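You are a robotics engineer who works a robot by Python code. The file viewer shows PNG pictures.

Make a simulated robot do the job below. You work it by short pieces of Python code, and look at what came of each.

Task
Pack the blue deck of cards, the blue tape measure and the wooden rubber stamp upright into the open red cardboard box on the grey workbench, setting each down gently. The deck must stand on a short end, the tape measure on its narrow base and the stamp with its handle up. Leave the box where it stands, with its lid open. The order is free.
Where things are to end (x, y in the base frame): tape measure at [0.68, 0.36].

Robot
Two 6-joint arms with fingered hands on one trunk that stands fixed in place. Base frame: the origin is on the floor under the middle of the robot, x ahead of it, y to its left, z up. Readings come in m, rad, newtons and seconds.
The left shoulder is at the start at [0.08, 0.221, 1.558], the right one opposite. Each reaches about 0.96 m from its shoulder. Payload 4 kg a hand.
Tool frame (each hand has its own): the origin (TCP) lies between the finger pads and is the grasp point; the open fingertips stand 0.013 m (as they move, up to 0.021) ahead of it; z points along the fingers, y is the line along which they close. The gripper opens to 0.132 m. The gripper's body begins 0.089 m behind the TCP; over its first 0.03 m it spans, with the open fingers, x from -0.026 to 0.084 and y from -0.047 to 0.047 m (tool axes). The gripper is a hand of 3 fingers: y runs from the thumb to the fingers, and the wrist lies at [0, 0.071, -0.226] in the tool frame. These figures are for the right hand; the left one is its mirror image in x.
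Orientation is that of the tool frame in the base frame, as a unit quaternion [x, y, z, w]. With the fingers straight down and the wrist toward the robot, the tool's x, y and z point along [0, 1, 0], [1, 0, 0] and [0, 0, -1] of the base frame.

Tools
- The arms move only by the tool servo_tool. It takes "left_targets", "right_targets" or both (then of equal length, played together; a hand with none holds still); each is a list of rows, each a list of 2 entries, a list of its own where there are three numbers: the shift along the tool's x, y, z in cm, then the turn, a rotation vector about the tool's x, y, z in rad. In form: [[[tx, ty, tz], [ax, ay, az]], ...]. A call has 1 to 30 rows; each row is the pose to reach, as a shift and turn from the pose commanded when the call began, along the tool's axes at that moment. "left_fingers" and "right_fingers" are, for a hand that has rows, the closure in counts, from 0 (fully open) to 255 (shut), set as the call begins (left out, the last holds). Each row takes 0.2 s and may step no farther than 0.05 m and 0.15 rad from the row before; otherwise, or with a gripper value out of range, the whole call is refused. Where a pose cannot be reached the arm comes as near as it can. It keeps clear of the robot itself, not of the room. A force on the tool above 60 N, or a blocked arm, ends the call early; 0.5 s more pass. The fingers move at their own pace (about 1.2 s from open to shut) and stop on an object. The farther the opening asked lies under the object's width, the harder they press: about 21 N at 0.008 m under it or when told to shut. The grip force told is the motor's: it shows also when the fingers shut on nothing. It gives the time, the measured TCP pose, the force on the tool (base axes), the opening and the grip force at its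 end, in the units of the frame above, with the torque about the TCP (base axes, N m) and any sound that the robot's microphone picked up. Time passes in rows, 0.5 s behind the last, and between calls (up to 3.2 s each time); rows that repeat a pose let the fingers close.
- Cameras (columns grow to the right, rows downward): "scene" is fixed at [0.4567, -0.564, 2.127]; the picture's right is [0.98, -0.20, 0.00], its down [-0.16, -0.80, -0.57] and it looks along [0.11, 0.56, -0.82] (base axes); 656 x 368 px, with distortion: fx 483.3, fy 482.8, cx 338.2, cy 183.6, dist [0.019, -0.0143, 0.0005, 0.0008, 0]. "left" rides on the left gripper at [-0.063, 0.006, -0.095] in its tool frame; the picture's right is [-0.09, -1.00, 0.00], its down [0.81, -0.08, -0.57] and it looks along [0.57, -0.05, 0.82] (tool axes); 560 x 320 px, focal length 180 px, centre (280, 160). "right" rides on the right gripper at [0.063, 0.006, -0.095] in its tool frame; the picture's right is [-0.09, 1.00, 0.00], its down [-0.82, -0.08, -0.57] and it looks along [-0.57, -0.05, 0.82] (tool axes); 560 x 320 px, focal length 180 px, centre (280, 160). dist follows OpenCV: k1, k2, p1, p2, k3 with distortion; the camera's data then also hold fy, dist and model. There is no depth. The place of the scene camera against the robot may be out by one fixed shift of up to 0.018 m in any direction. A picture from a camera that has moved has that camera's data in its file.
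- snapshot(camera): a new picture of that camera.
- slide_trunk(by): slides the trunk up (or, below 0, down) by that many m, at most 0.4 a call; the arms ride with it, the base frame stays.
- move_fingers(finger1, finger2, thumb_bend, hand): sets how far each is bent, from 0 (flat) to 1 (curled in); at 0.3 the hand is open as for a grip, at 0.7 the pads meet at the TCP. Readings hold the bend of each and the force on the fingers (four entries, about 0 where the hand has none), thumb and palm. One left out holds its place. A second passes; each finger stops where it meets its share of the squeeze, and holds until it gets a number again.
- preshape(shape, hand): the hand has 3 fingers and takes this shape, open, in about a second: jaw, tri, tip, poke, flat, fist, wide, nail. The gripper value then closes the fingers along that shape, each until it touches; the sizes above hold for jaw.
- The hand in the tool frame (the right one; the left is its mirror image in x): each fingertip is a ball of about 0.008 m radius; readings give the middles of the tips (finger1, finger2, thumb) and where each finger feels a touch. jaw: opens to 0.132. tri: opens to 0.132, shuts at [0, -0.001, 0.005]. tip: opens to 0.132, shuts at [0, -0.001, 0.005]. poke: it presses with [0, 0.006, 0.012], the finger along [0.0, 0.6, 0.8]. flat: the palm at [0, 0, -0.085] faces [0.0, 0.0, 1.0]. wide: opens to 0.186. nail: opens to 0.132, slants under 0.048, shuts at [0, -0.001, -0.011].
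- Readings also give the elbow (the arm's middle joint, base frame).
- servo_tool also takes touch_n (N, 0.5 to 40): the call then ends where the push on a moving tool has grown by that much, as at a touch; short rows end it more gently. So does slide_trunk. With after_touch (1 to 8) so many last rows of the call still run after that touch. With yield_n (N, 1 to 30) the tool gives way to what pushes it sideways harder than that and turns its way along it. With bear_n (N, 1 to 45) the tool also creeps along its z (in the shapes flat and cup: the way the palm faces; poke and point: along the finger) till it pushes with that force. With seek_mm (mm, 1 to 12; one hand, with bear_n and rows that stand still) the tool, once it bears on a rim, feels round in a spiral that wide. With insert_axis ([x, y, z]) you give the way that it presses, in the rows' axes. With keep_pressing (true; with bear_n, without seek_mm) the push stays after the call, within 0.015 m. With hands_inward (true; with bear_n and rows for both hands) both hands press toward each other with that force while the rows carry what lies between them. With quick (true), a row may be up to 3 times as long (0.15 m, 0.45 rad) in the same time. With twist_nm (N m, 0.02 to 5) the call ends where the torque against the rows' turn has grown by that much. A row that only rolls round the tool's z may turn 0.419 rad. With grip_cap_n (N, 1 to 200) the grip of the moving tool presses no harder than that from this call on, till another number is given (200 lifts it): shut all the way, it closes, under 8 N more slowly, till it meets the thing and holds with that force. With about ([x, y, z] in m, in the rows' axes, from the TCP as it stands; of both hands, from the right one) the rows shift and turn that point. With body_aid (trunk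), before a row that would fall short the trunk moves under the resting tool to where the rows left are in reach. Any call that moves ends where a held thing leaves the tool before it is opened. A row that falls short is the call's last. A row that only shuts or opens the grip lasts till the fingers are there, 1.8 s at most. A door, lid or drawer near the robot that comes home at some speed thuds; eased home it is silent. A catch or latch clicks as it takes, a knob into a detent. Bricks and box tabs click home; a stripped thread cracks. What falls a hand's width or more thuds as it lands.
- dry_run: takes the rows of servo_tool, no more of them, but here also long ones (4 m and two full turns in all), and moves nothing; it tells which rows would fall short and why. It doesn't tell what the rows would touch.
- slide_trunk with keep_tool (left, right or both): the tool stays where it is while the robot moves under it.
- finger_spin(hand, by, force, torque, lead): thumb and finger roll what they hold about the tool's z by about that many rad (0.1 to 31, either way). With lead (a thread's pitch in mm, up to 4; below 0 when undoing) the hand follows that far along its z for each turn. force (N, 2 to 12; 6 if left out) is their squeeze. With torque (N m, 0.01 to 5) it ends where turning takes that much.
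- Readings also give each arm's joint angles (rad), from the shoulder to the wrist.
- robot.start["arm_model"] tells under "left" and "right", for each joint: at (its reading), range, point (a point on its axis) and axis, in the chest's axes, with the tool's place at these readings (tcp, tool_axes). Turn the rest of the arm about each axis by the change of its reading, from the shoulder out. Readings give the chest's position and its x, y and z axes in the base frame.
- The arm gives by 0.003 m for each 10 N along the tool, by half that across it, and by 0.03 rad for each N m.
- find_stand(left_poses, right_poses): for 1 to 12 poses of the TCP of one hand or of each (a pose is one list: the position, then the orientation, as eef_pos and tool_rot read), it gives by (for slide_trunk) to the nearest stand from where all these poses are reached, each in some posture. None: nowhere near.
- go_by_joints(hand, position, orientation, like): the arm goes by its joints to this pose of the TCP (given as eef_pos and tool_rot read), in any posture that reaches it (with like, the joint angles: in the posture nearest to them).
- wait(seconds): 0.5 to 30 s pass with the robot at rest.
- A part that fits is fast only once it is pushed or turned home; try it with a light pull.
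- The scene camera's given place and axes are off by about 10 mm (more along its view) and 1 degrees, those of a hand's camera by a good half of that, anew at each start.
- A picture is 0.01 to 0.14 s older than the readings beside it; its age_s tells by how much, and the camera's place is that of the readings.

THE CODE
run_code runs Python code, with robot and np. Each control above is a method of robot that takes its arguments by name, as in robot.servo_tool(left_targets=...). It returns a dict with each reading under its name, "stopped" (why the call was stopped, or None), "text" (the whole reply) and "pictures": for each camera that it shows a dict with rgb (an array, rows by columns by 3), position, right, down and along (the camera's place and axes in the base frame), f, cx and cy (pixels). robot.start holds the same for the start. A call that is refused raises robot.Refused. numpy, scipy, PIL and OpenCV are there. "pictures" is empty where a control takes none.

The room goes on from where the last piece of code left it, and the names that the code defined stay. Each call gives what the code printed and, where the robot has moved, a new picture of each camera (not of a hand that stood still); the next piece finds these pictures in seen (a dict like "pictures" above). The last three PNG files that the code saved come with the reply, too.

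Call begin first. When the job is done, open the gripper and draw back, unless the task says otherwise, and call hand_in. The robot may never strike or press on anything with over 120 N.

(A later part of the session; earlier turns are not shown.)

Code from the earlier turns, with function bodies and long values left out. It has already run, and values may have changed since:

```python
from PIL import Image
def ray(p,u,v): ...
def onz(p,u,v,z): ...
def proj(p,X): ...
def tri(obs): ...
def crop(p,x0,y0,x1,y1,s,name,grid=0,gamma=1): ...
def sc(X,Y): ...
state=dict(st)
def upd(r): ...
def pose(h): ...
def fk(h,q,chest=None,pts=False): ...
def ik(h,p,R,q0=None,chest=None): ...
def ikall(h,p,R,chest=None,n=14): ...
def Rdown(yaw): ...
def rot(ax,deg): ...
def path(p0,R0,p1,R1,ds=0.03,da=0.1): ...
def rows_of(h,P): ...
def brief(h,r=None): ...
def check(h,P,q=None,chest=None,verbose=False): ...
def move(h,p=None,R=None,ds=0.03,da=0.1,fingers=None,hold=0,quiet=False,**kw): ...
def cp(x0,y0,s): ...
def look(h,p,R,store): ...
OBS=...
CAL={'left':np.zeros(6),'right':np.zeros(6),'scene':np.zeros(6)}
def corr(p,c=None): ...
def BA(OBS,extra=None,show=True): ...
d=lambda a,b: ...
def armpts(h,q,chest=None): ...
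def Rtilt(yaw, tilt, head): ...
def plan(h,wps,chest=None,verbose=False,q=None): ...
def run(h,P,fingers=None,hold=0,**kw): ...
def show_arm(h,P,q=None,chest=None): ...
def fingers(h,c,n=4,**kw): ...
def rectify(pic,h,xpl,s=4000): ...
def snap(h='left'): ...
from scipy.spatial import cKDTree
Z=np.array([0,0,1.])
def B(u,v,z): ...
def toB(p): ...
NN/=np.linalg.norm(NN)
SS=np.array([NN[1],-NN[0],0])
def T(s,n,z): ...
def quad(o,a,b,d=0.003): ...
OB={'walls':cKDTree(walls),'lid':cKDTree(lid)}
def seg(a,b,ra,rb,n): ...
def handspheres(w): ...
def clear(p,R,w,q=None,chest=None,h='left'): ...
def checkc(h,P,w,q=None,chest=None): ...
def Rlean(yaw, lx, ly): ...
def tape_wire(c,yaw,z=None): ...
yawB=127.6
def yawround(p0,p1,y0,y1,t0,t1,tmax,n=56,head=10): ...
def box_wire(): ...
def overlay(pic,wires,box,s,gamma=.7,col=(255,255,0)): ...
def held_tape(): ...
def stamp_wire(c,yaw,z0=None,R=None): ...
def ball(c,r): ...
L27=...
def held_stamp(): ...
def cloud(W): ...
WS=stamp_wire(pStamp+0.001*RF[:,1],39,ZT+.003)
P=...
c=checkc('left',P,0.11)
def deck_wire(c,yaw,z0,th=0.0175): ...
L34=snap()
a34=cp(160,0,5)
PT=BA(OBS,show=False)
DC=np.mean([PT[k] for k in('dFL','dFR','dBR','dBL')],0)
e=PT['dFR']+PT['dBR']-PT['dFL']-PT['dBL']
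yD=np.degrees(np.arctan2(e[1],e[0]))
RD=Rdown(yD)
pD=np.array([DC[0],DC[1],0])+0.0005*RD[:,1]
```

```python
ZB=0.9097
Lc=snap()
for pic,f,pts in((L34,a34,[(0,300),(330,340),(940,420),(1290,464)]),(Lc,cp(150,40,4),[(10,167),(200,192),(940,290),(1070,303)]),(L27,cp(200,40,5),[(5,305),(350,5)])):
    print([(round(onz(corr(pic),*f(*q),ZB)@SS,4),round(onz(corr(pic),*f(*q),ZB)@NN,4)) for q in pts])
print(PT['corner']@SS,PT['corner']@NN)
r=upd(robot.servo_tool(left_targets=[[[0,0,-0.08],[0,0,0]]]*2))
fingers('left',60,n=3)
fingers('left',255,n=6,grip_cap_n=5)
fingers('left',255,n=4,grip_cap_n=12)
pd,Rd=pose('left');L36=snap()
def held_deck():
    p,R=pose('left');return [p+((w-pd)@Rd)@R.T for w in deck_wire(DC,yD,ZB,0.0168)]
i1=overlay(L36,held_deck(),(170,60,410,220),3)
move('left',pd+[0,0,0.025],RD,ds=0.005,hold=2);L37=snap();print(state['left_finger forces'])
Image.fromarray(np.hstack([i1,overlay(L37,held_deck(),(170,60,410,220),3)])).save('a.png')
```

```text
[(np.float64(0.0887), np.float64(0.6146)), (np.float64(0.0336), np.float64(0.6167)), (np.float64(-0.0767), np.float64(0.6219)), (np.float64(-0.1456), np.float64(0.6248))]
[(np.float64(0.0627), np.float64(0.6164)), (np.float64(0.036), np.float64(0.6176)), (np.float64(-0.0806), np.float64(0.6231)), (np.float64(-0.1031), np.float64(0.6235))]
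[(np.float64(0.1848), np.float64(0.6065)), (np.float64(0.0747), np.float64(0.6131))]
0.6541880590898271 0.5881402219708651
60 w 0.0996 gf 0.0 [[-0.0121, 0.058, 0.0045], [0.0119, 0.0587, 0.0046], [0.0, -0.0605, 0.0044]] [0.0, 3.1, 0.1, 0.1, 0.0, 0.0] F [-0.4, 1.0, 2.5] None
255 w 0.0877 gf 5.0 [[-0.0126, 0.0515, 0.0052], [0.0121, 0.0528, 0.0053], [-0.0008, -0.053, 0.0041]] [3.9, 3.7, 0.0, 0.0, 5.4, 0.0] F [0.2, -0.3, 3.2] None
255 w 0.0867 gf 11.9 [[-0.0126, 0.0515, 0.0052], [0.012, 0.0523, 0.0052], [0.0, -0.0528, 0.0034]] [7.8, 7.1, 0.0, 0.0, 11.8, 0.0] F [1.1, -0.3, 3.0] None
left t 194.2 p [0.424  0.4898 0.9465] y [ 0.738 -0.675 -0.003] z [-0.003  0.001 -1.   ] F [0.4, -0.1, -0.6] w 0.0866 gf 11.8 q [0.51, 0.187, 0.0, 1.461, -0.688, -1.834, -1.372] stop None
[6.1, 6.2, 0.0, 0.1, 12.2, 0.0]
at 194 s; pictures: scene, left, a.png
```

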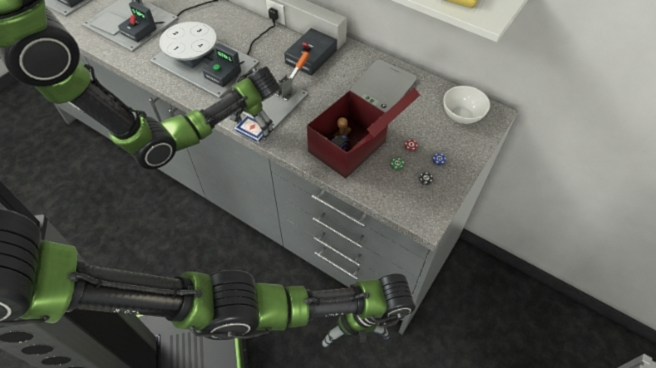

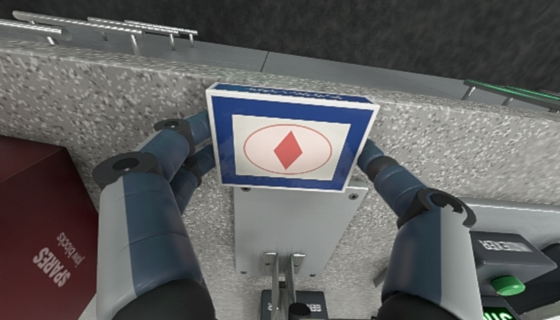

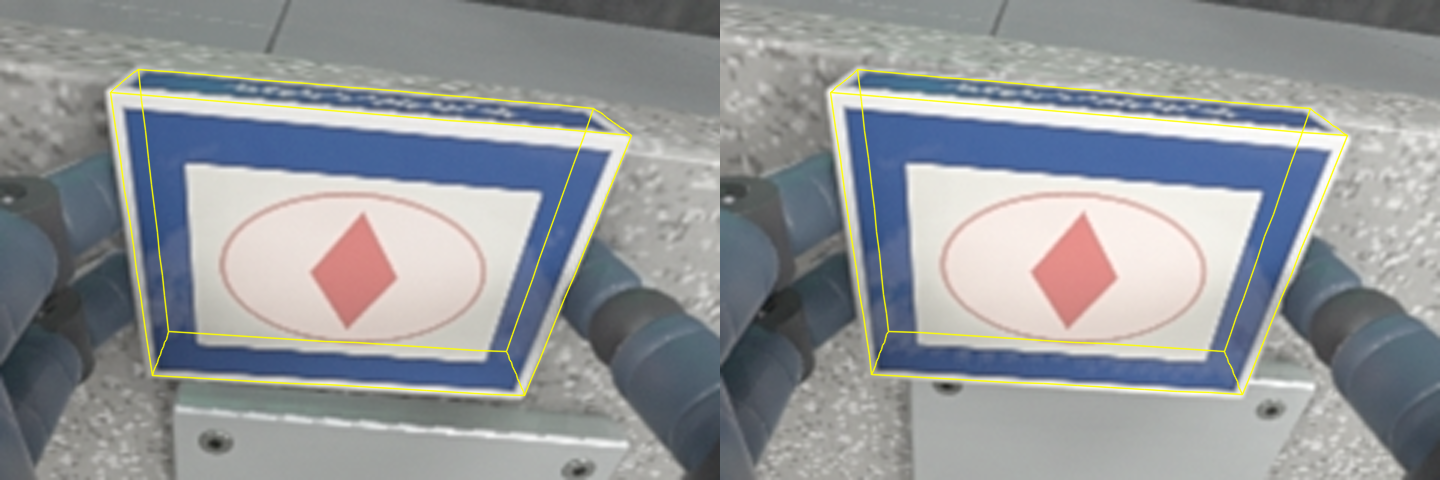

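```python
hD=pd[2]-ZB;print(pd,hD)
hN=44.8;N2=np.array([np.cos(np.radians(hN)),np.sin(np.radians(hN)),0]);S2v=np.array([N2[1],-N2[0],0])
E0=T(0.09,0.6143,0);DC2=E0+0.014*N2;print(E0,DC2)
RD2=Rdown(hN-180)
off=Rd.T@(np.array([DC[0],DC[1],pd[2]])-pd);print(off)
pD2=DC2-RD2@off;pD2[2]=0
P,_=plan('left',[(pd+[0,0,0.04],RD),(pD2+[0,0,pd[2]+0.04],RD2),(pD2+[0,0,pd[2]+0.008],RD2)]);c=checkc('left',P,0.09);print(c)
if c[1]<.002 and c[3]['walls']>.02:
    run('left',P[:-2],hold=1);move('left',*P[-1],ds=0.006,hold=2)
    L38=snap()
    edge=[np.array([E0-0.15*S2v+ZB*Z,E0+0.15*S2v+ZB*Z])]
    Image.fromarray(overlay(L38,held_deck()+edge,(140,0,440,260),4)).save('a.png')
```

```text
[0.4247 0.4893 0.9233] 0.013600000000000056
[0.4816 0.3919 0.    ] [0.4915 0.4017 0.    ]
[-0.0009 -0.0012 -0.    ]
(array([ 0.35,  0.  ,  0.  ,  1.63, -0.33, -1.01, -2.62]), 0.0, 0.1, {'walls': 0.0538, 'lid': 0.1937, 'tape': 0.1338, 'stamp': 0.1322, 'table': 0.0113})
left t 198.4 p [0.4905 0.3991 0.9632] y [-0.717 -0.697  0.   ] z [ 0. -0. -1.] F [-0.1, -0.4, -1.1] w 0.0866 gf 12.5 q [0.342, -0.005, 0.0, 1.745, -0.307, -1.103, -2.663] stop None
left t 200.0 p [0.4926 0.3999 0.9322] y [-0.709 -0.705 -0.001] z [ 0.002 -0.001 -1.   ] F [-0.3, -0.2, -0.8] w 0.0866 gf 11.8 q [0.346, -0.003, 0.0, 1.651, -0.326, -1.019, -2.623] stop None
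at 200 s; pictures: scene, left, a.png
```

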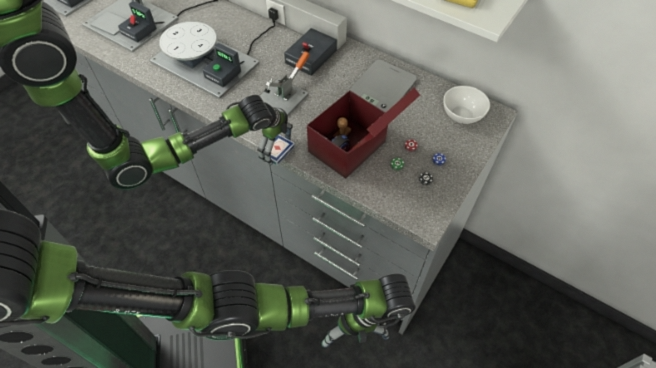

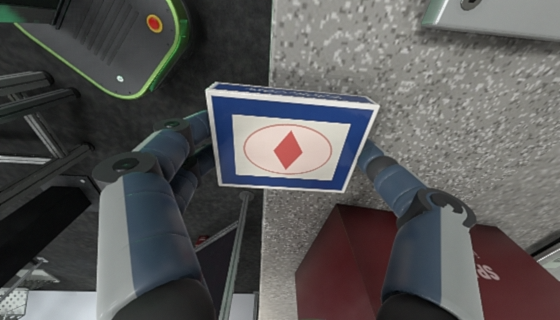

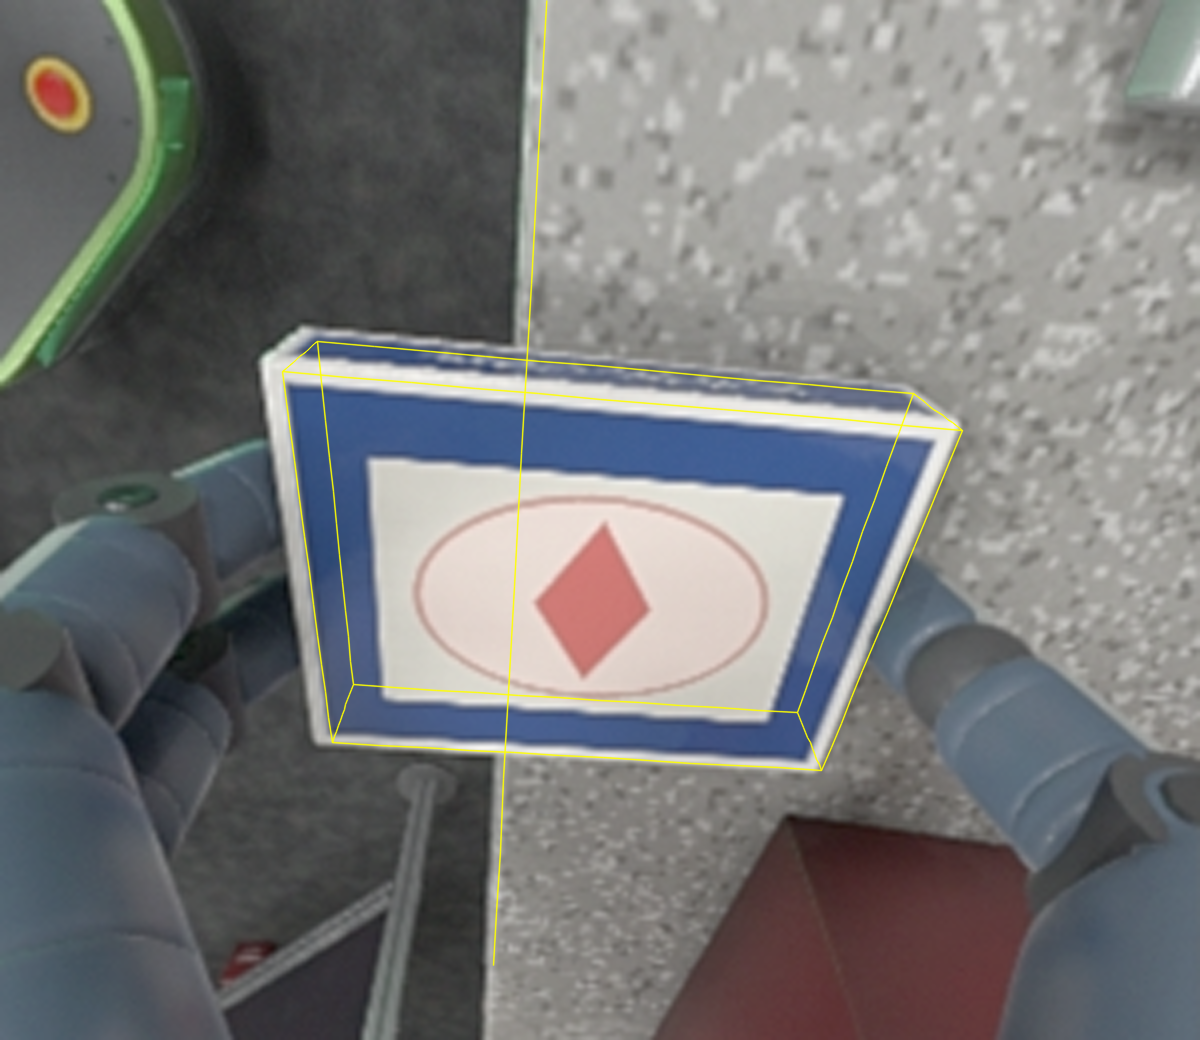

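```python
r=move('left',pD2+[0,0,pd[2]-0.005],RD2,ds=0.001,touch_n=2.5)
r=upd(robot.wait(seconds=0.6));brief('left',r);print(state['left_finger forces'],state['left_fingertips'])
L39=snap()
Image.fromarray(overlay(L39,held_deck()+edge,(140,0,440,260),4)).save('a.png')
```

```text
left t 203.0 p [0.4914 0.4014 0.9244] y [-0.709 -0.705  0.   ] z [ 0. -0. -1.] F [-0.5, -0.8, -0.1] w 0.0865 gf 12.1 q [0.347, -0.002, 0.0, 1.623, -0.33, -0.993, -2.615] stop stopped in row 12 (left hand): the force on the tool changed by as much as was asked; the commanded pose now lies on the row's line, as far along as the tool got
left t 203.6 p [0.4912 0.401  0.9245] y [-0.709 -0.705 -0.001] z [ 0.002 -0.001 -1.   ] F [-0.4, 0.4, -1.0] w 0.0865 gf 12.0 q [0.346, -0.003, 0.0, 1.625, -0.332, -0.993, -2.615] stop None
[6.4, 6.4, 0.0, 0.0, 13.0, 0.0] [[-0.0126, 0.0515, 0.0052], [0.012, 0.0523, 0.0052], [0.0, -0.0528, 0.0034]]
at 204 s; pictures: scene, left, a.png
```

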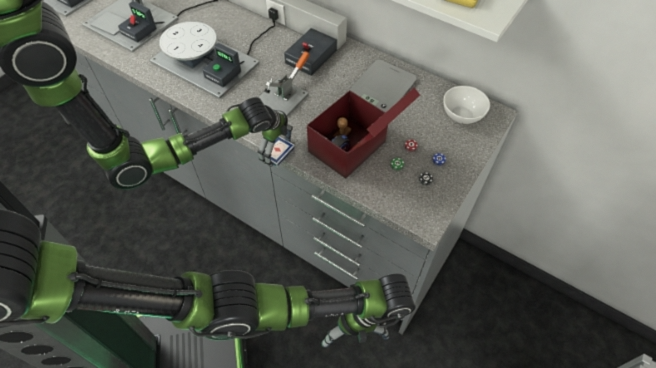

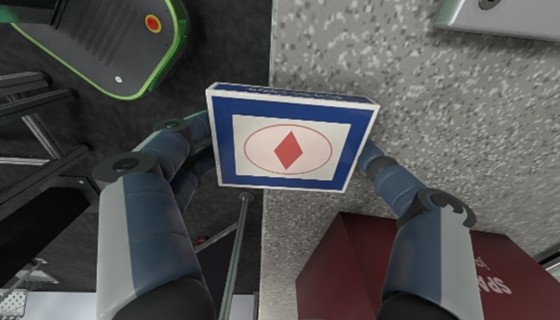

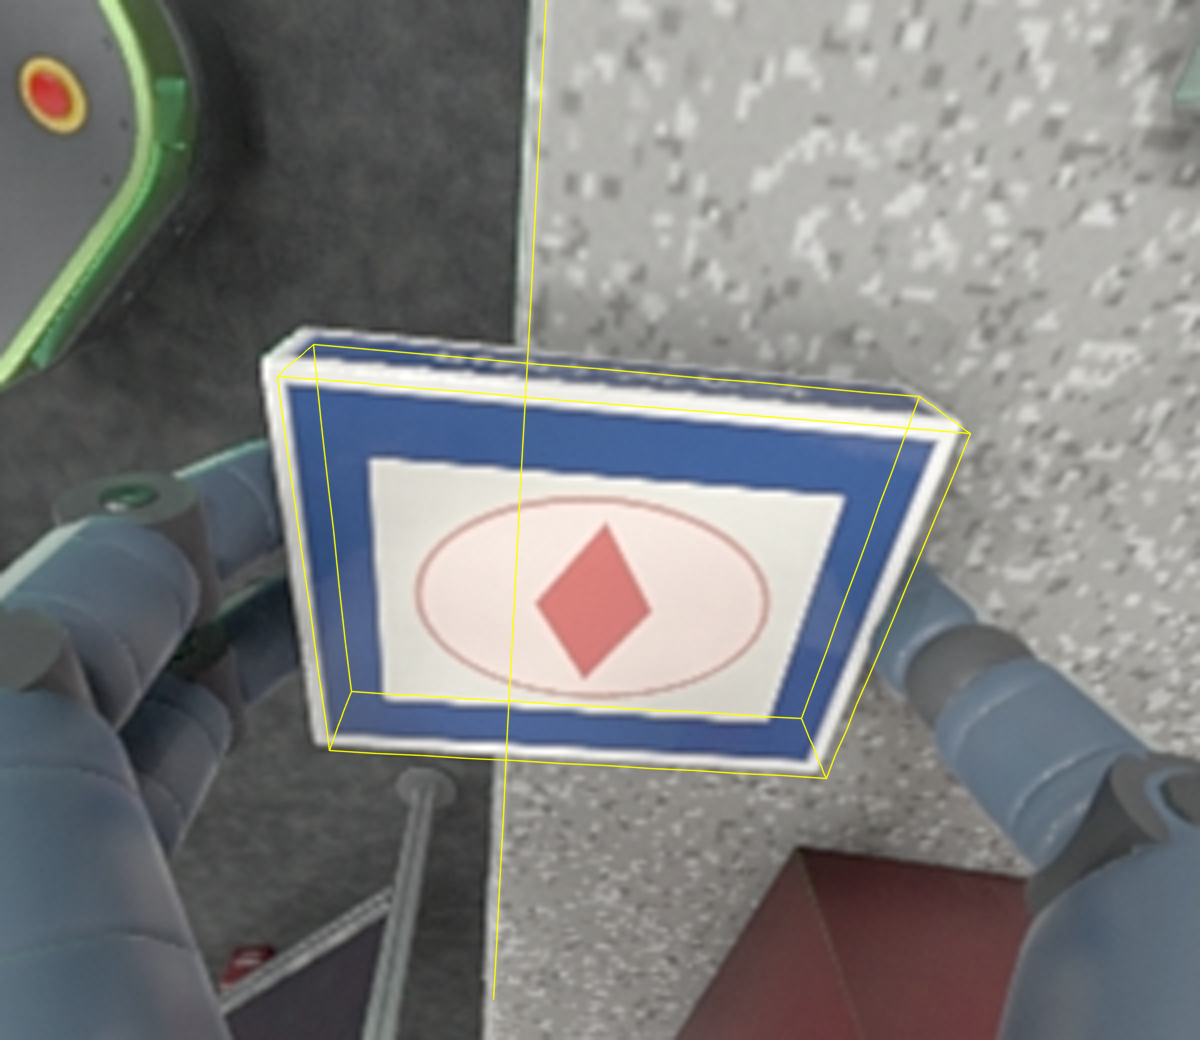

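```python
r=upd(robot.servo_tool(left_targets=[[[0,0,0.07],[0,0,0]]]*4));brief('left',r)
fingers('left',255,n=3,grip_cap_n=3)
fingers('left',70,n=3)
fingers('left',40,n=4)
p,R=pose('left')
move('left',p+[0,0,0.02],RD2,ds=0.005,hold=1);L40=snap()
move('left',p+[0,0,0.07],RD2,ds=0.015,hold=2);L41=snap()
W=deck_wire(DC2,hN,ZB,0.0168)
crop(L40,160,20,420,220,4,'b.png',10,.8)
Image.fromarray(overlay(L41,W+edge,(160,0,420,200),4)).save('a.png')
```

```text
left t 204.4 p [0.4912 0.401  0.9245] y [-0.709 -0.705 -0.001] z [ 0.002 -0.001 -1.   ] F [-0.3, 0.0, -0.2] w 0.0865 gf 12.0 q [0.346, -0.003, 0.0, 1.625, -0.332, -0.993, -2.615] stop None
255 w 0.0869 gf 3.2 [[-0.0126, 0.0515, 0.0052], [0.012, 0.0523, 0.0052], [0.0004, -0.0529, 0.0036]] [2.3, 2.2, 0.1, 0.0, 4.4, 0.1] F [-1.3, 0.3, -0.2] None
70 w 0.0946 gf 0.1 [[-0.0118, 0.0565, 0.0054], [0.013, 0.0558, 0.0049], [-0.0005, -0.0569, 0.0044]] [0.0, 0.0, 0.1, 0.0, 0.0, 0.1] F [1.1, -0.9, 0.0] None
40 w 0.1116 gf 0.0 [[-0.0115, 0.0632, 0.0053], [0.0122, 0.0645, 0.0048], [-0.0001, -0.0639, 0.0034]] [0.0, 0.0, 0.1, 0.0, 0.1, 0.0] F [-0.4, 0.7, 0.6] None
left t 209.5 p [0.4908 0.4019 0.9435] y [-0.709 -0.705 -0.001] z [ 0.002 -0.001 -1.   ] F [-0.4, -0.9, 0.1] w 0.1116 gf 0.1 q [0.347, -0.005, 0.0, 1.684, -0.319, -1.047, -2.637] stop None
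left t 210.7 p [0.4926 0.3984 0.9931] y [-0.709 -0.705 -0.001] z [ 0.002 -0.001 -1.   ] F [-0.2, 0.1, -0.4] w 0.1116 gf 0.0 q [0.34, 0.005, 0.0, 1.817, -0.302, -1.185, -2.679] stop None
at 211 s; pictures: scene, left, b.png, a.png
```

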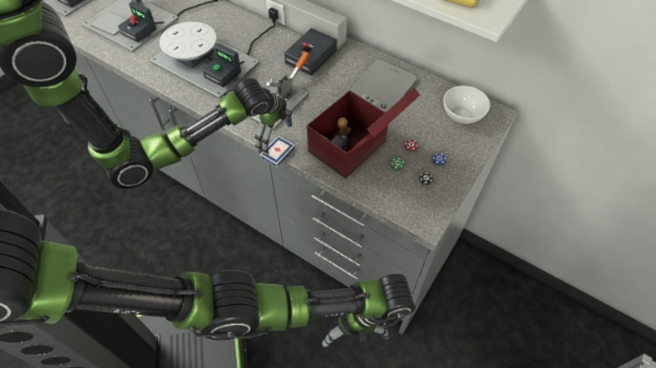

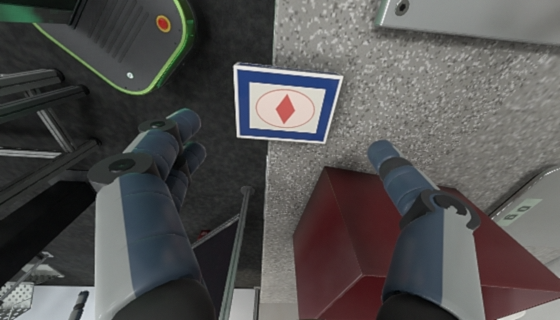

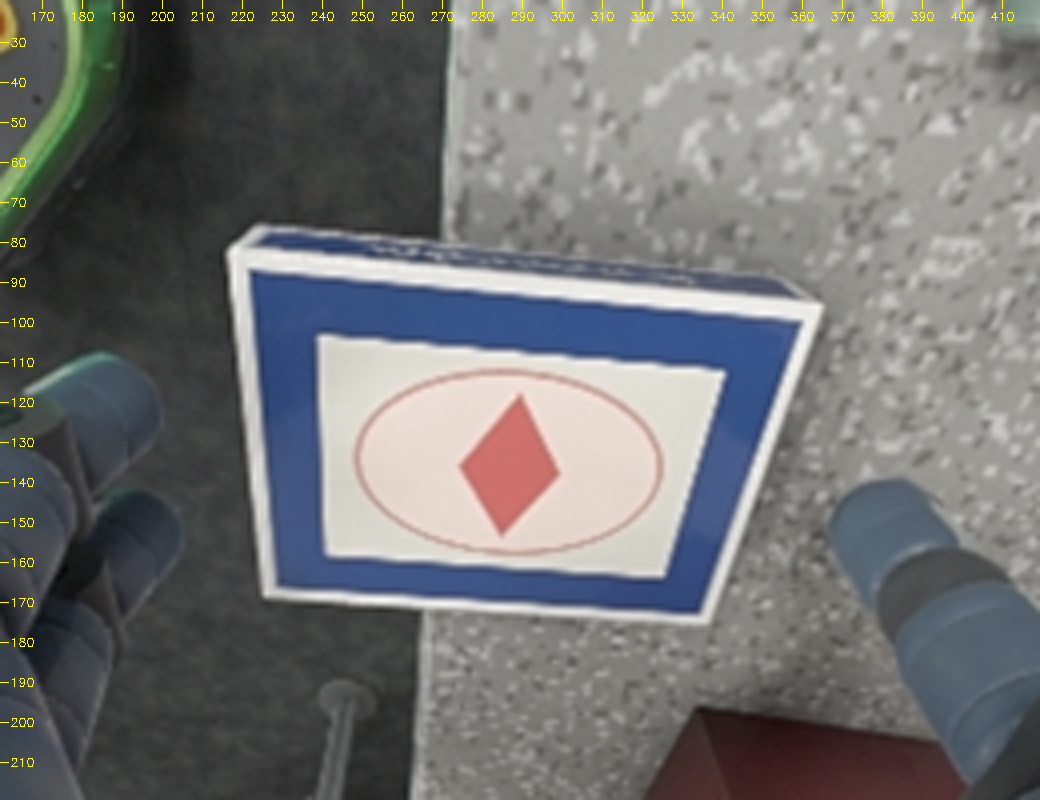

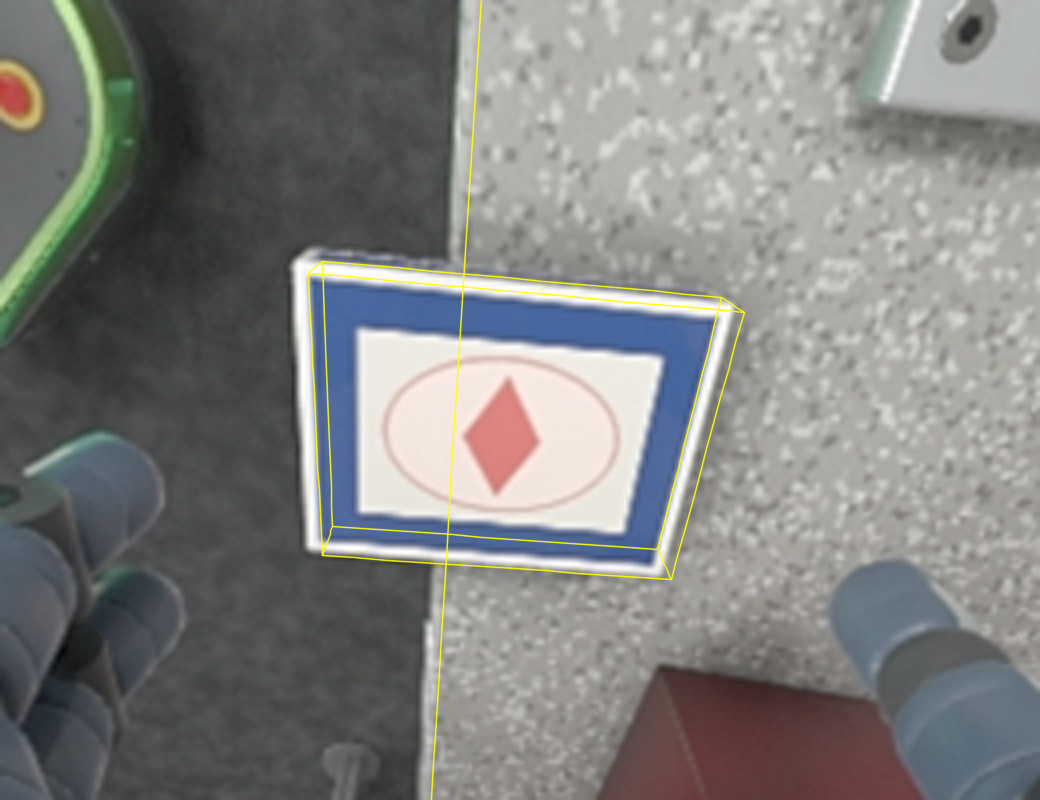

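```python
a40=cp(160,20,4);a41=cp(160,0,4)
Cn=[]
for A,Bq in(((228,251),(293,263)),((824,305),(735,304)),((709,625),(663,574)),((264,596),(309,548))):
    x=onz(corr(L40),*a40(*A),ZB+.0168);y=onz(corr(L41),*a41(*Bq),ZB+.0168);print(x,y);Cn.append((x+y)/2)
Cn=np.array(Cn);DC3=Cn.mean(0);e=Cn[1]+Cn[2]-Cn[0]-Cn[3];h3=np.degrees(np.arctan2(e[1],e[0]));print(DC3,h3,np.linalg.norm(e)/2,(DC3-E0)@N2)
print('edge',[(onz(corr(L40),*a40(*q),ZB-.001)-E0)@N2 for q in((442,220),(420,630))],[(onz(corr(L41),*a41(*q),ZB-.001)-E0)@N2 for q in((448,245),(431,580))])
N3=e/np.linalg.norm(e);N3[2]=0
RH=np.stack([np.cross(Z,N3),Z,N3],1)
endc=np.array([DC3[0],DC3[1],ZB+0.0084])-0.046*N3
pH=endc+0.012*N3
ch=np.array(state['chest position'])
for cz in (1.55,1.45,1.35):
    c=np.array([ch[0],ch[1],cz])
    for d in (0,0.07):
        for q in ikall('left',pH-d*N3,RH,c,n=8): print(cz,d,q.round(2),armpts('left',q,c)['elbow'])
```

```text
[0.4338 0.3921 0.9265] [0.4325 0.3918 0.9265]
[0.5003 0.4574 0.9265] [0.4983 0.4569 0.9265]
[0.5471 0.4095 0.9265] [0.5448 0.41   0.9265]
[0.4802 0.3443 0.9265] [0.4785 0.3449 0.9265]
[0.4894 0.4009 0.9265] 44.46096460119683 0.09299640435894996 0.01192328848314402
edge [np.float64(-0.0021692601421164958), np.float64(-0.0028477688444544505)] [np.float64(-0.0038547916419982764), np.float64(-0.003935306433664281)]
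1.55 0 [-0.01 -0.27  0.    1.37  2.11  0.68 -1.66] [0.0172 0.2211 1.1787]
1.55 0 [-0.01 -0.27  0.    1.37 -1.03 -0.68  1.48] [0.0172 0.221  1.1787]
1.55 0.07 [-0.28 -0.37  0.    1.44  2.09  0.88 -1.45] [-0.0158  0.2488  1.187 ]
1.55 0.07 [-0.28 -0.37  0.    1.44 -1.05 -0.88  1.69] [-0.0159  0.2487  1.187 ]
1.45 0 [-0.01 -0.39  0.    1.77  2.35  0.86 -1.99] [-0.0251  0.2214  1.0885]
1.45 0 [-0.01 -0.39  0.    1.77 -0.79 -0.86  1.15] [-0.0252  0.2213  1.0885]
1.45 0.07 [-0.28 -0.49  0.    1.84  2.25  1.04 -1.73] [-0.0577  0.261   1.102 ]
1.45 0.07 [-0.28 -0.49  0.    1.84 -0.89 -1.04  1.41] [-0.0578  0.2609  1.1021]
1.35 0 [-0.01 -0.43  0.    2.1   2.48  1.07 -2.22] [-0.0399  0.2215  0.9931]
1.35 0 [-0.01 -0.43  0.    2.1  -0.66 -1.07  0.93] [-0.0399  0.2214  0.9932]
1.35 0.07 [-0.28 -0.55  0.    2.17  2.35  1.22 -1.95] [-0.0754  0.2661  1.0103]
1.35 0.07 [-0.28 -0.55  0.    2.17 -0.79 -1.22  1.19] [-0.0756  0.266   1.0103]
at 211 s; pictures: none, as the robot has not moved
```

```python
pre=endc-0.055*N3
P,_=plan('left',[([0.50,0.36,1.08],Rtilt(-130,10,30))])
n=36
for k in range(1,n+1):
    f=k/n;y=-130+(h3+130)*f;t=np.interp(y,[-130,-70,-10,h3],[10,35,65,85]);hd=30+(h3-30)*f
    P.append((np.array([0.50,0.36,1.08])+f*(np.array([0.46,0.35,1.04])-[0.50,0.36,1.08]),Rtilt(y,t,hd)))
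P+=path(*P[-1],pre+[0,0,0.06],RH);P+=path(*P[-1],pre,RH)
OB['deck']=cKDTree(cloud(deck_wire(DC3,h3,ZB,0.0168)))
c=checkc('left',P,0.06);print(c,len(P))
q=np.array(state['left_joint angles'])
for i,(p,R) in enumerate(P):
    q,e=ik('left',p,R,q)
    if i%5==0: print(i,q.round(2),round(e,4),armpts('left',q)['elbow'])
print(robot.dry_run(left_targets=rows_of('left',P[1::2]))['text'])
```

```text
(array([-0.27, -0.37,  0.  ,  1.45, -1.04, -0.87,  1.67]), 0.0, 0.15, {'walls': 0.061, 'lid': 0.1759, 'tape': 0.1427, 'stamp': 0.164, 'deck': 0.0419, 'table': 0.0766}) 45
0 [ 0.31 -0.01  0.    1.88 -0.34 -1.21 -2.63] 0.0 [0.1144 0.2313 1.1718]
5 [ 0.15 -0.06  0.    2.07 -0.62 -1.32 -2.27] 0.0 [0.0946 0.2227 1.1704]
10 [ 0.06 -0.11  0.    2.05 -0.89 -1.44 -1.73] 0.0 [0.0788 0.2205 1.1702]
15 [-0.   -0.13  0.    2.02 -1.   -1.62 -1.23] 0.0 [0.0708 0.2206 1.1703]
20 [-0.05 -0.16  0.    2.   -0.98 -1.74 -0.7 ] 0.0 [0.057  0.2218 1.1709]
25 [-0.08 -0.22  0.    1.98 -0.87 -1.73 -0.16] 0.0 [0.0371 0.2242 1.1727]
30 [-0.1  -0.28  0.    1.98 -0.74 -1.59  0.33] 0.0 [0.0128 0.2274 1.1764]
35 [-0.1  -0.35  0.    1.96 -0.66 -1.34  0.75] 0.0 [-0.0136  0.2304  1.1823]
40 [-0.15 -0.43  0.    1.86 -0.76 -1.01  1.21] 0.0 [-0.0409  0.2393  1.1908]
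every row is in reach
left fingertips at the last pose, as now bent (base frame): [[0.429, 0.326, 1.012], [0.412, 0.343, 1.013], [0.419, 0.335, 0.884]]
at 211 s; pictures: scene
```

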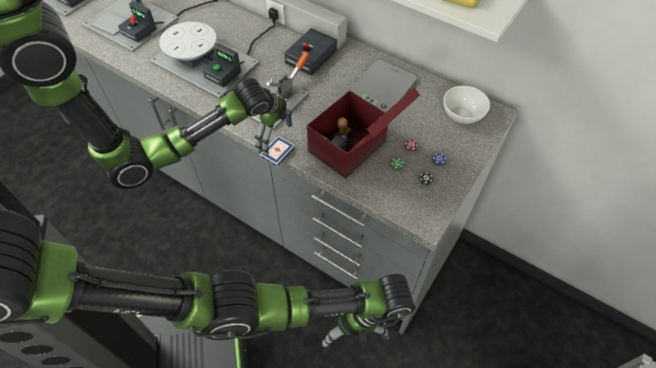

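```python
for i in range(0,len(P),23):
    r=run('left',P[i:i+23],fingers=158,hold=2 if i else 0)
    if r['stopped'] or np.linalg.norm(pose('left')[0]-P[min(i+22,len(P)-1)][0])>0.01: break
L42=snap();W=deck_wire(DC3,h3,ZB,0.0168)
Image.fromarray(overlay(L42,W+edge,(160,20,420,220),4)).save('a.png')
```

```text
left t 215.8 p [0.4778 0.3545 1.06  ] y [ 0.717 -0.672  0.185] z [ 0.61   0.477 -0.633] F [0.1, -0.2, 0.1] w 0.0506 gf 0.2 q [-0.068, -0.185, 0.0, 1.998, -0.948, -1.761, -0.497] stop None
left t 220.8 p [0.4182 0.3308 0.9184] y [-0.005 -0.001  1.   ] z [0.707 0.707 0.004] F [0.5, 0.3, 0.1] w 0.0506 gf 0.1 q [-0.272, -0.372, 0.0, 1.45, -1.052, -0.878, 1.688] stop None
at 221 s; pictures: scene, left, a.png
```

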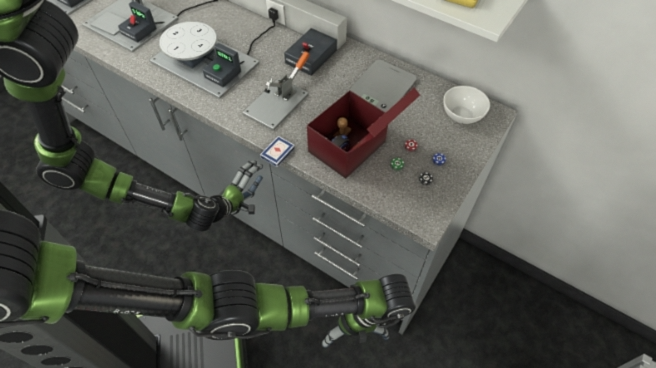

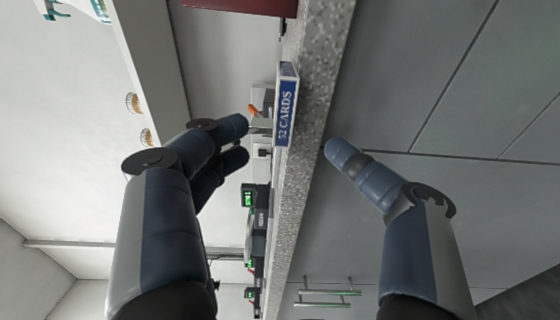

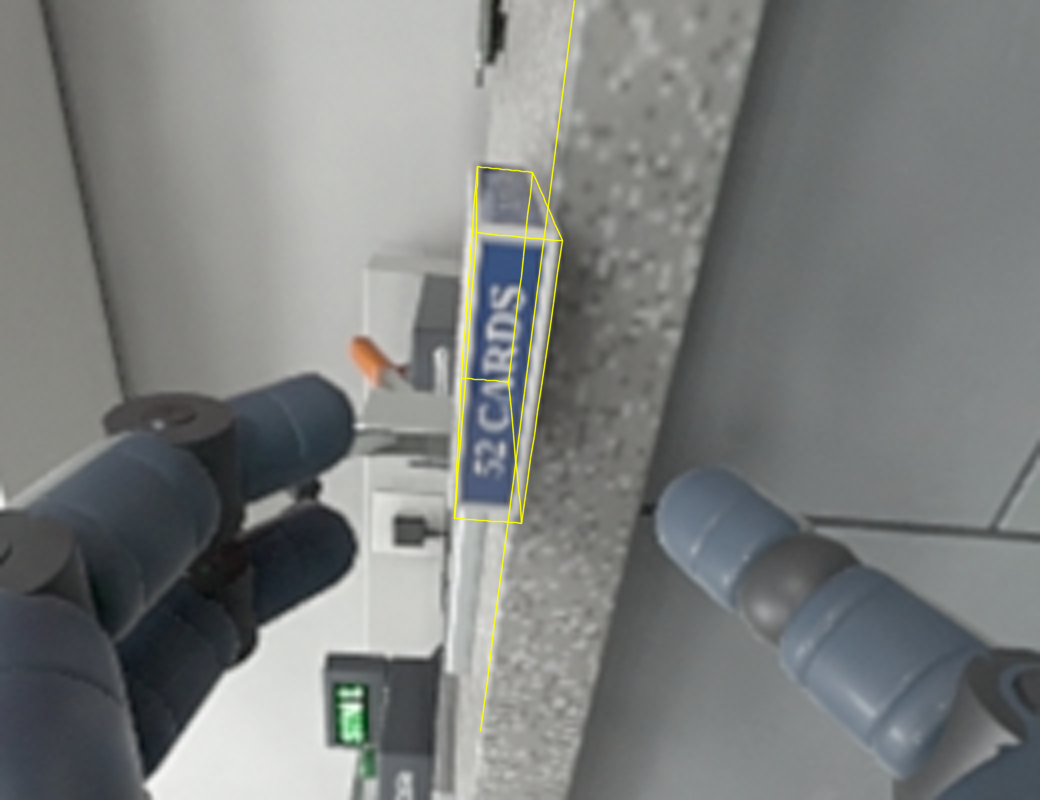

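```python
pH=endc+0.0135*N3+[0,0,0.0005]
move('left',endc-0.02*N3+[0,0,0.0005],RH,ds=0.01,hold=1)
move('left',pH,RH,ds=0.004,hold=2,touch_n=2.5)
fingers('left',198,n=4)
p,R=pose('left');print(R.T@(endc-p))
L43=snap()
Image.fromarray(overlay(L43,W+edge,(180,20,400,240),4)).save('a.png')
```

```text
left t 222.0 p [0.4428 0.3547 0.9165] y [-0.004  0.     1.   ] z [0.717 0.697 0.003] F [-0.5, 0.0, 0.3] w 0.0506 gf 0.0 q [-0.12, -0.332, 0.0, 1.424, -1.049, -0.763, 1.573] stop None
left t 224.5 p [0.4657 0.378  0.9202] y [ 0.007 -0.003  1.   ] z [ 0.715  0.699 -0.003] F [0.8, 0.8, 0.5] w 0.0506 gf 0.1 q [-0.005, -0.281, 0.0, 1.398, -1.009, -0.691, 1.449] stop None
198 w 0.0307 gf 0.1 [[-0.0123, 0.0237, 0.005], [0.0116, 0.0222, 0.0054], [-0.0002, -0.0234, 0.0043]] [0.0, 0.0, 0.0, 0.1, 0.0, 0.0] F [0.0, 0.2, 0.2] None
[-0.0003 -0.0021 -0.013 ]
at 226 s; pictures: scene, left, a.png
```

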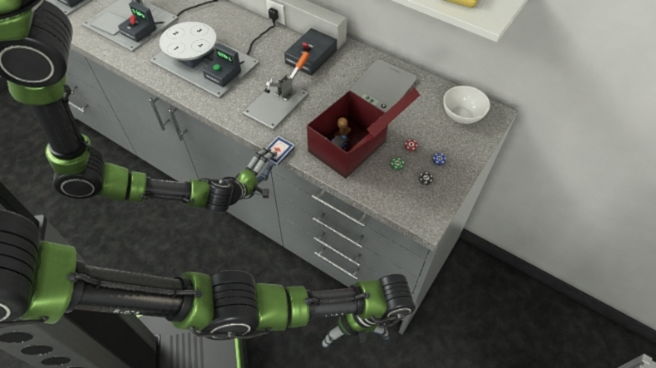

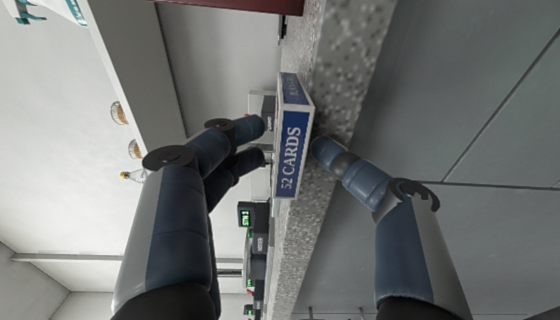

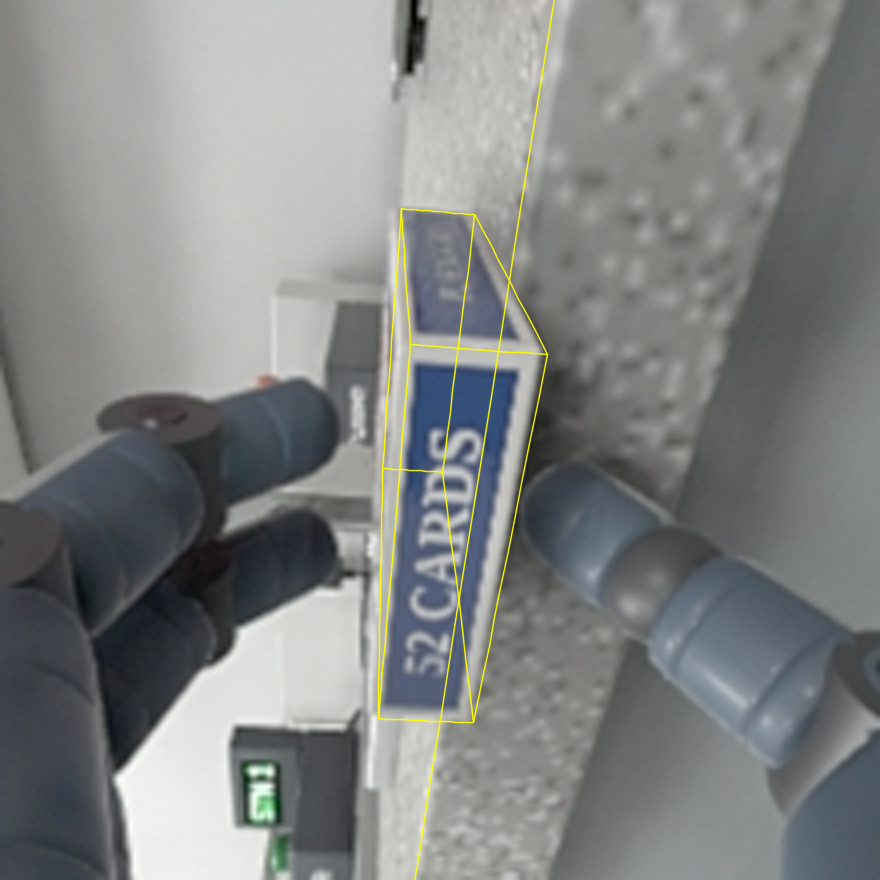

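```python
r=upd(robot.servo_tool(left_targets=[[[0,-0.08,0.0],[0,0,0]]]*3));brief('left')
fingers('left',255,n=6,grip_cap_n=4)
L44=snap();i1=overlay(L44,W+edge,(200,50,380,220),4)
fingers('left',255,n=4,grip_cap_n=18)
L45=snap();brief('left')
Image.fromarray(np.hstack([i1,overlay(L45,W+edge,(200,50,380,220),4)])).save('a.png')
```

```text
left t 227.0 p [0.4658 0.3775 0.9187] y [ 0.005 -0.002  1.   ] z [ 0.714  0.7   -0.002] F [-0.2, -0.3, 0.2] w 0.0307 gf 0.0 q [-0.003, -0.283, 0.0, 1.398, -1.009, -0.689, 1.449] stop None
255 w 0.0132 gf 4.2 [[-0.0111, 0.0149, 0.005], [0.0119, 0.015, 0.0056], [-0.0009, -0.0172, 0.0036]] [2.0, 2.5, 0.1, 0.0, 4.0, 0.0] F [-0.3, -0.8, 0.0] None
255 w 0.0139 gf 17.8 [[-0.0119, 0.0146, 0.0058], [0.0118, 0.0141, 0.0053], [0.0002, -0.0152, 0.0032]] [8.0, 9.1, 0.0, 0.0, 17.1, 0.0] F [1.3, 0.7, 0.0] None
left t 230.0 p [0.4658 0.3777 0.9188] y [ 0.005 -0.004  1.   ] z [ 0.717  0.698 -0.001] F [1.3, 0.7, 0.0] w 0.0139 gf 17.8 q [-0.003, -0.283, 0.0, 1.398, -1.012, -0.689, 1.45] stop None
at 230 s; pictures: scene, left, a.png
```

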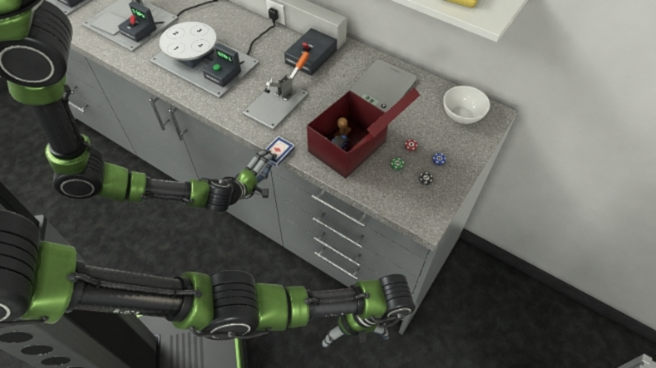

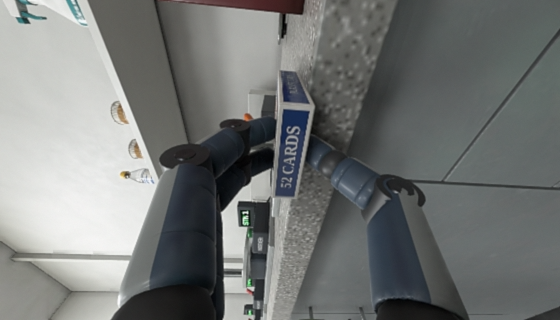

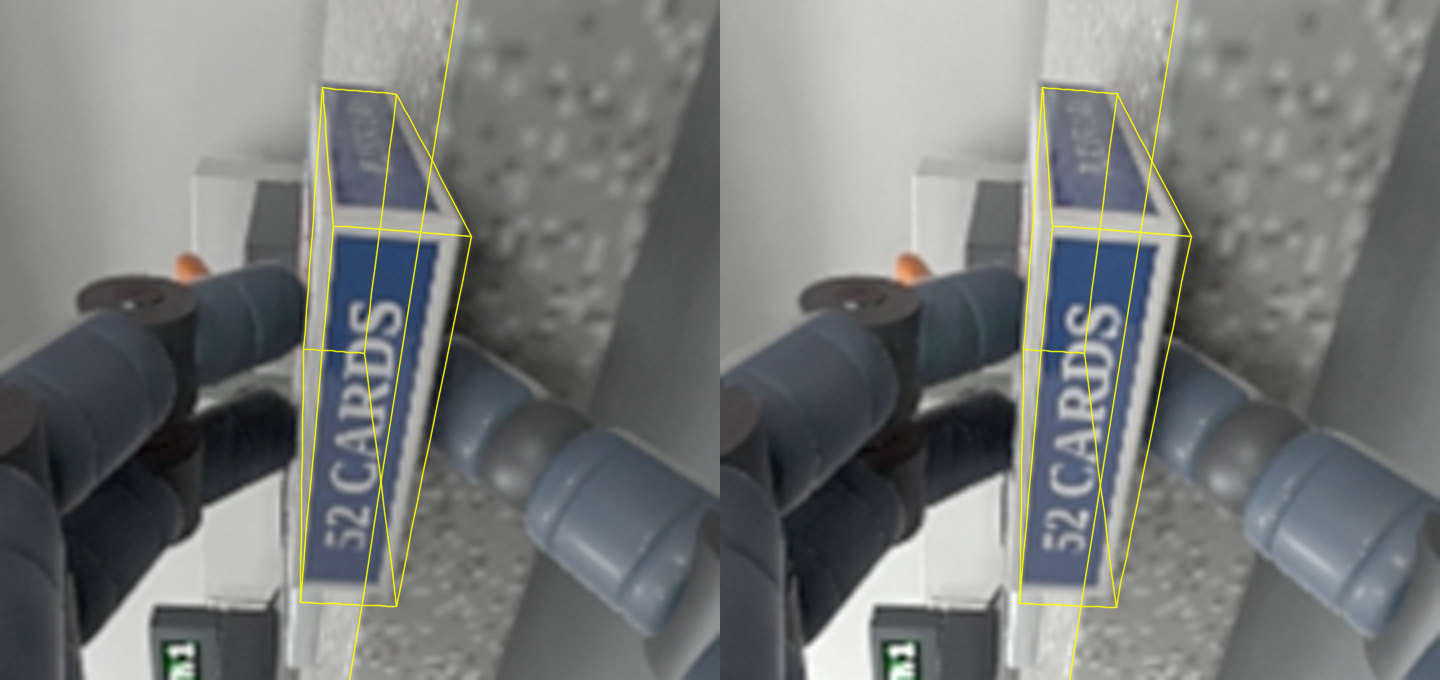

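```python
ph,Rh=pose('left')
Wt=[(w+[0,0,0.0008]-ph)@Rh for w in W]
def held_deck():
    p,R=pose('left');return [p+w@R.T for w in Wt]
move('left',ph+[0,0,0.015],RH,ds=0.003,hold=3);L46=snap();print(state['left_finger forces'],state['left_fingertips'])
Image.fromarray(overlay(L46,held_deck(),(220,50,360,220),6)).save('a.png')
```

```text
left t 231.7 p [0.4654 0.377  0.9337] y [0.001 0.001 1.   ] z [ 0.71   0.704 -0.001] F [-0.4, -0.4, -0.6] w 0.0139 gf 18.0 q [-0.007, -0.3, 0.0, 1.457, -0.97, -0.717, 1.408] stop None
[8.9, 8.8, 0.1, 0.0, 18.5, 0.0] [[-0.0119, 0.0146, 0.0058], [0.0118, 0.0141, 0.0053], [0.0002, -0.0152, 0.0032]]
at 232 s; pictures: scene, left, a.png
```

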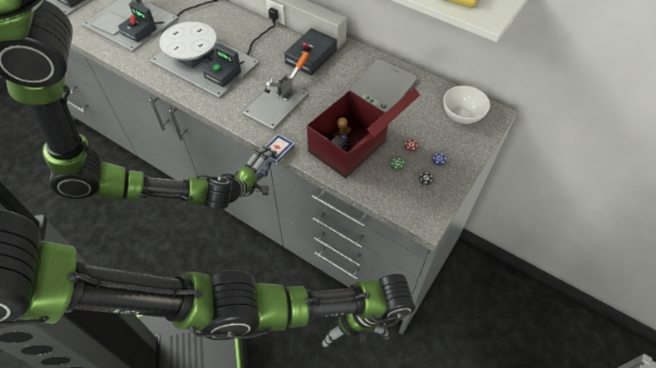

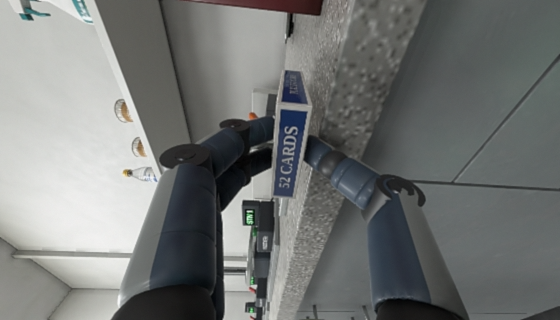

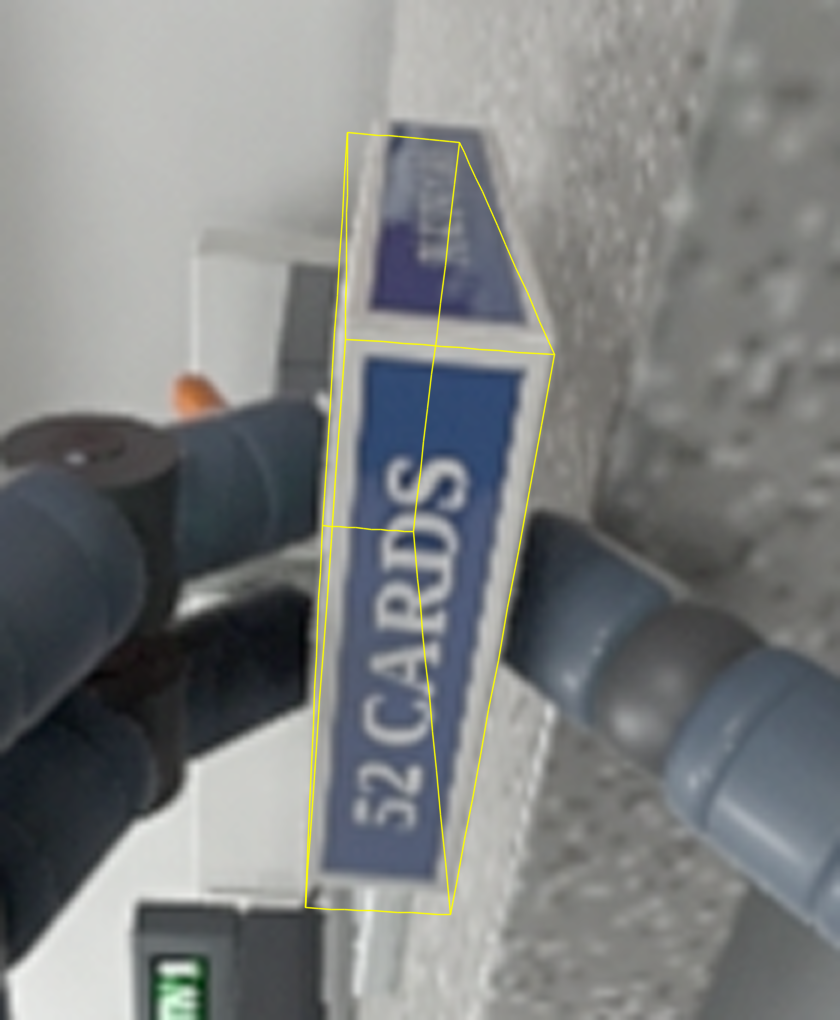

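```python
DKc=cloud(Wt)
def deck_clear(P):
    m={}
    for p,R in P:
        X=p+DKc@R.T
        for k in('walls','lid','tape','stamp'): m[k]=round(min(m.get(k,9),OB[k].query(X)[0].min()),4)
        m['z']=round(min(m.get('z',9),X[:,2].min()),4)
    return m
OB.pop('deck',None)
p0=np.array([0.46,0.372,1.0]);p1=np.array([0.55,0.39,1.14])
P,_=plan('left',[(p0,RH)])
n=26
for k in range(1,n+1):
    f=k/n;y=h3+(yawB-h3)*min(1,f*1.15);t=90+(8-90)*f
    P.append((p0+(p1-p0)*np.array([f**2,f,min(1,f*1.3)]),Rtilt(y,t,h3)))
c=checkc('left',P,0.015);print(c,deck_clear(P))
if c[1]<.002 and c[3]['walls']>.03:
    run('left',P,hold=2);L47=snap();print(state['left_finger forces'],state['left_fingertips'])
    Image.fromarray(overlay(L47,held_deck(),(220,50,360,220),6)).save('a.png')
```

```text
(array([ 0.47,  0.31,  0.  ,  1.87,  0.67, -1.83,  2.  ]), 0.0, 0.13, {'walls': 0.0975, 'lid': 0.1779, 'tape': 0.1642, 'stamp': 0.1993, 'table': 0.0309}) {'walls': np.float64(0.035), 'lid': np.float64(0.1758), 'tape': np.float64(0.1166), 'stamp': np.float64(0.1307), 'z': np.float64(0.9473)}
left t 238.6 p [0.5515 0.3903 1.1396] y [-0.608  0.794  0.014] z [ 0.102  0.096 -0.99 ] F [-0.6, 0.5, -0.7] w 0.0145 gf 18.3 q [0.469, 0.302, 0.0, 1.881, 0.674, -1.831, 2.002] stop None
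[7.9, 9.9, 0.0, 0.0, 17.8, 0.1] [[-0.0119, 0.0146, 0.0058], [0.0118, 0.0141, 0.0053], [0.0002, -0.0152, 0.0032]]
at 239 s; pictures: scene, left, a.png
```

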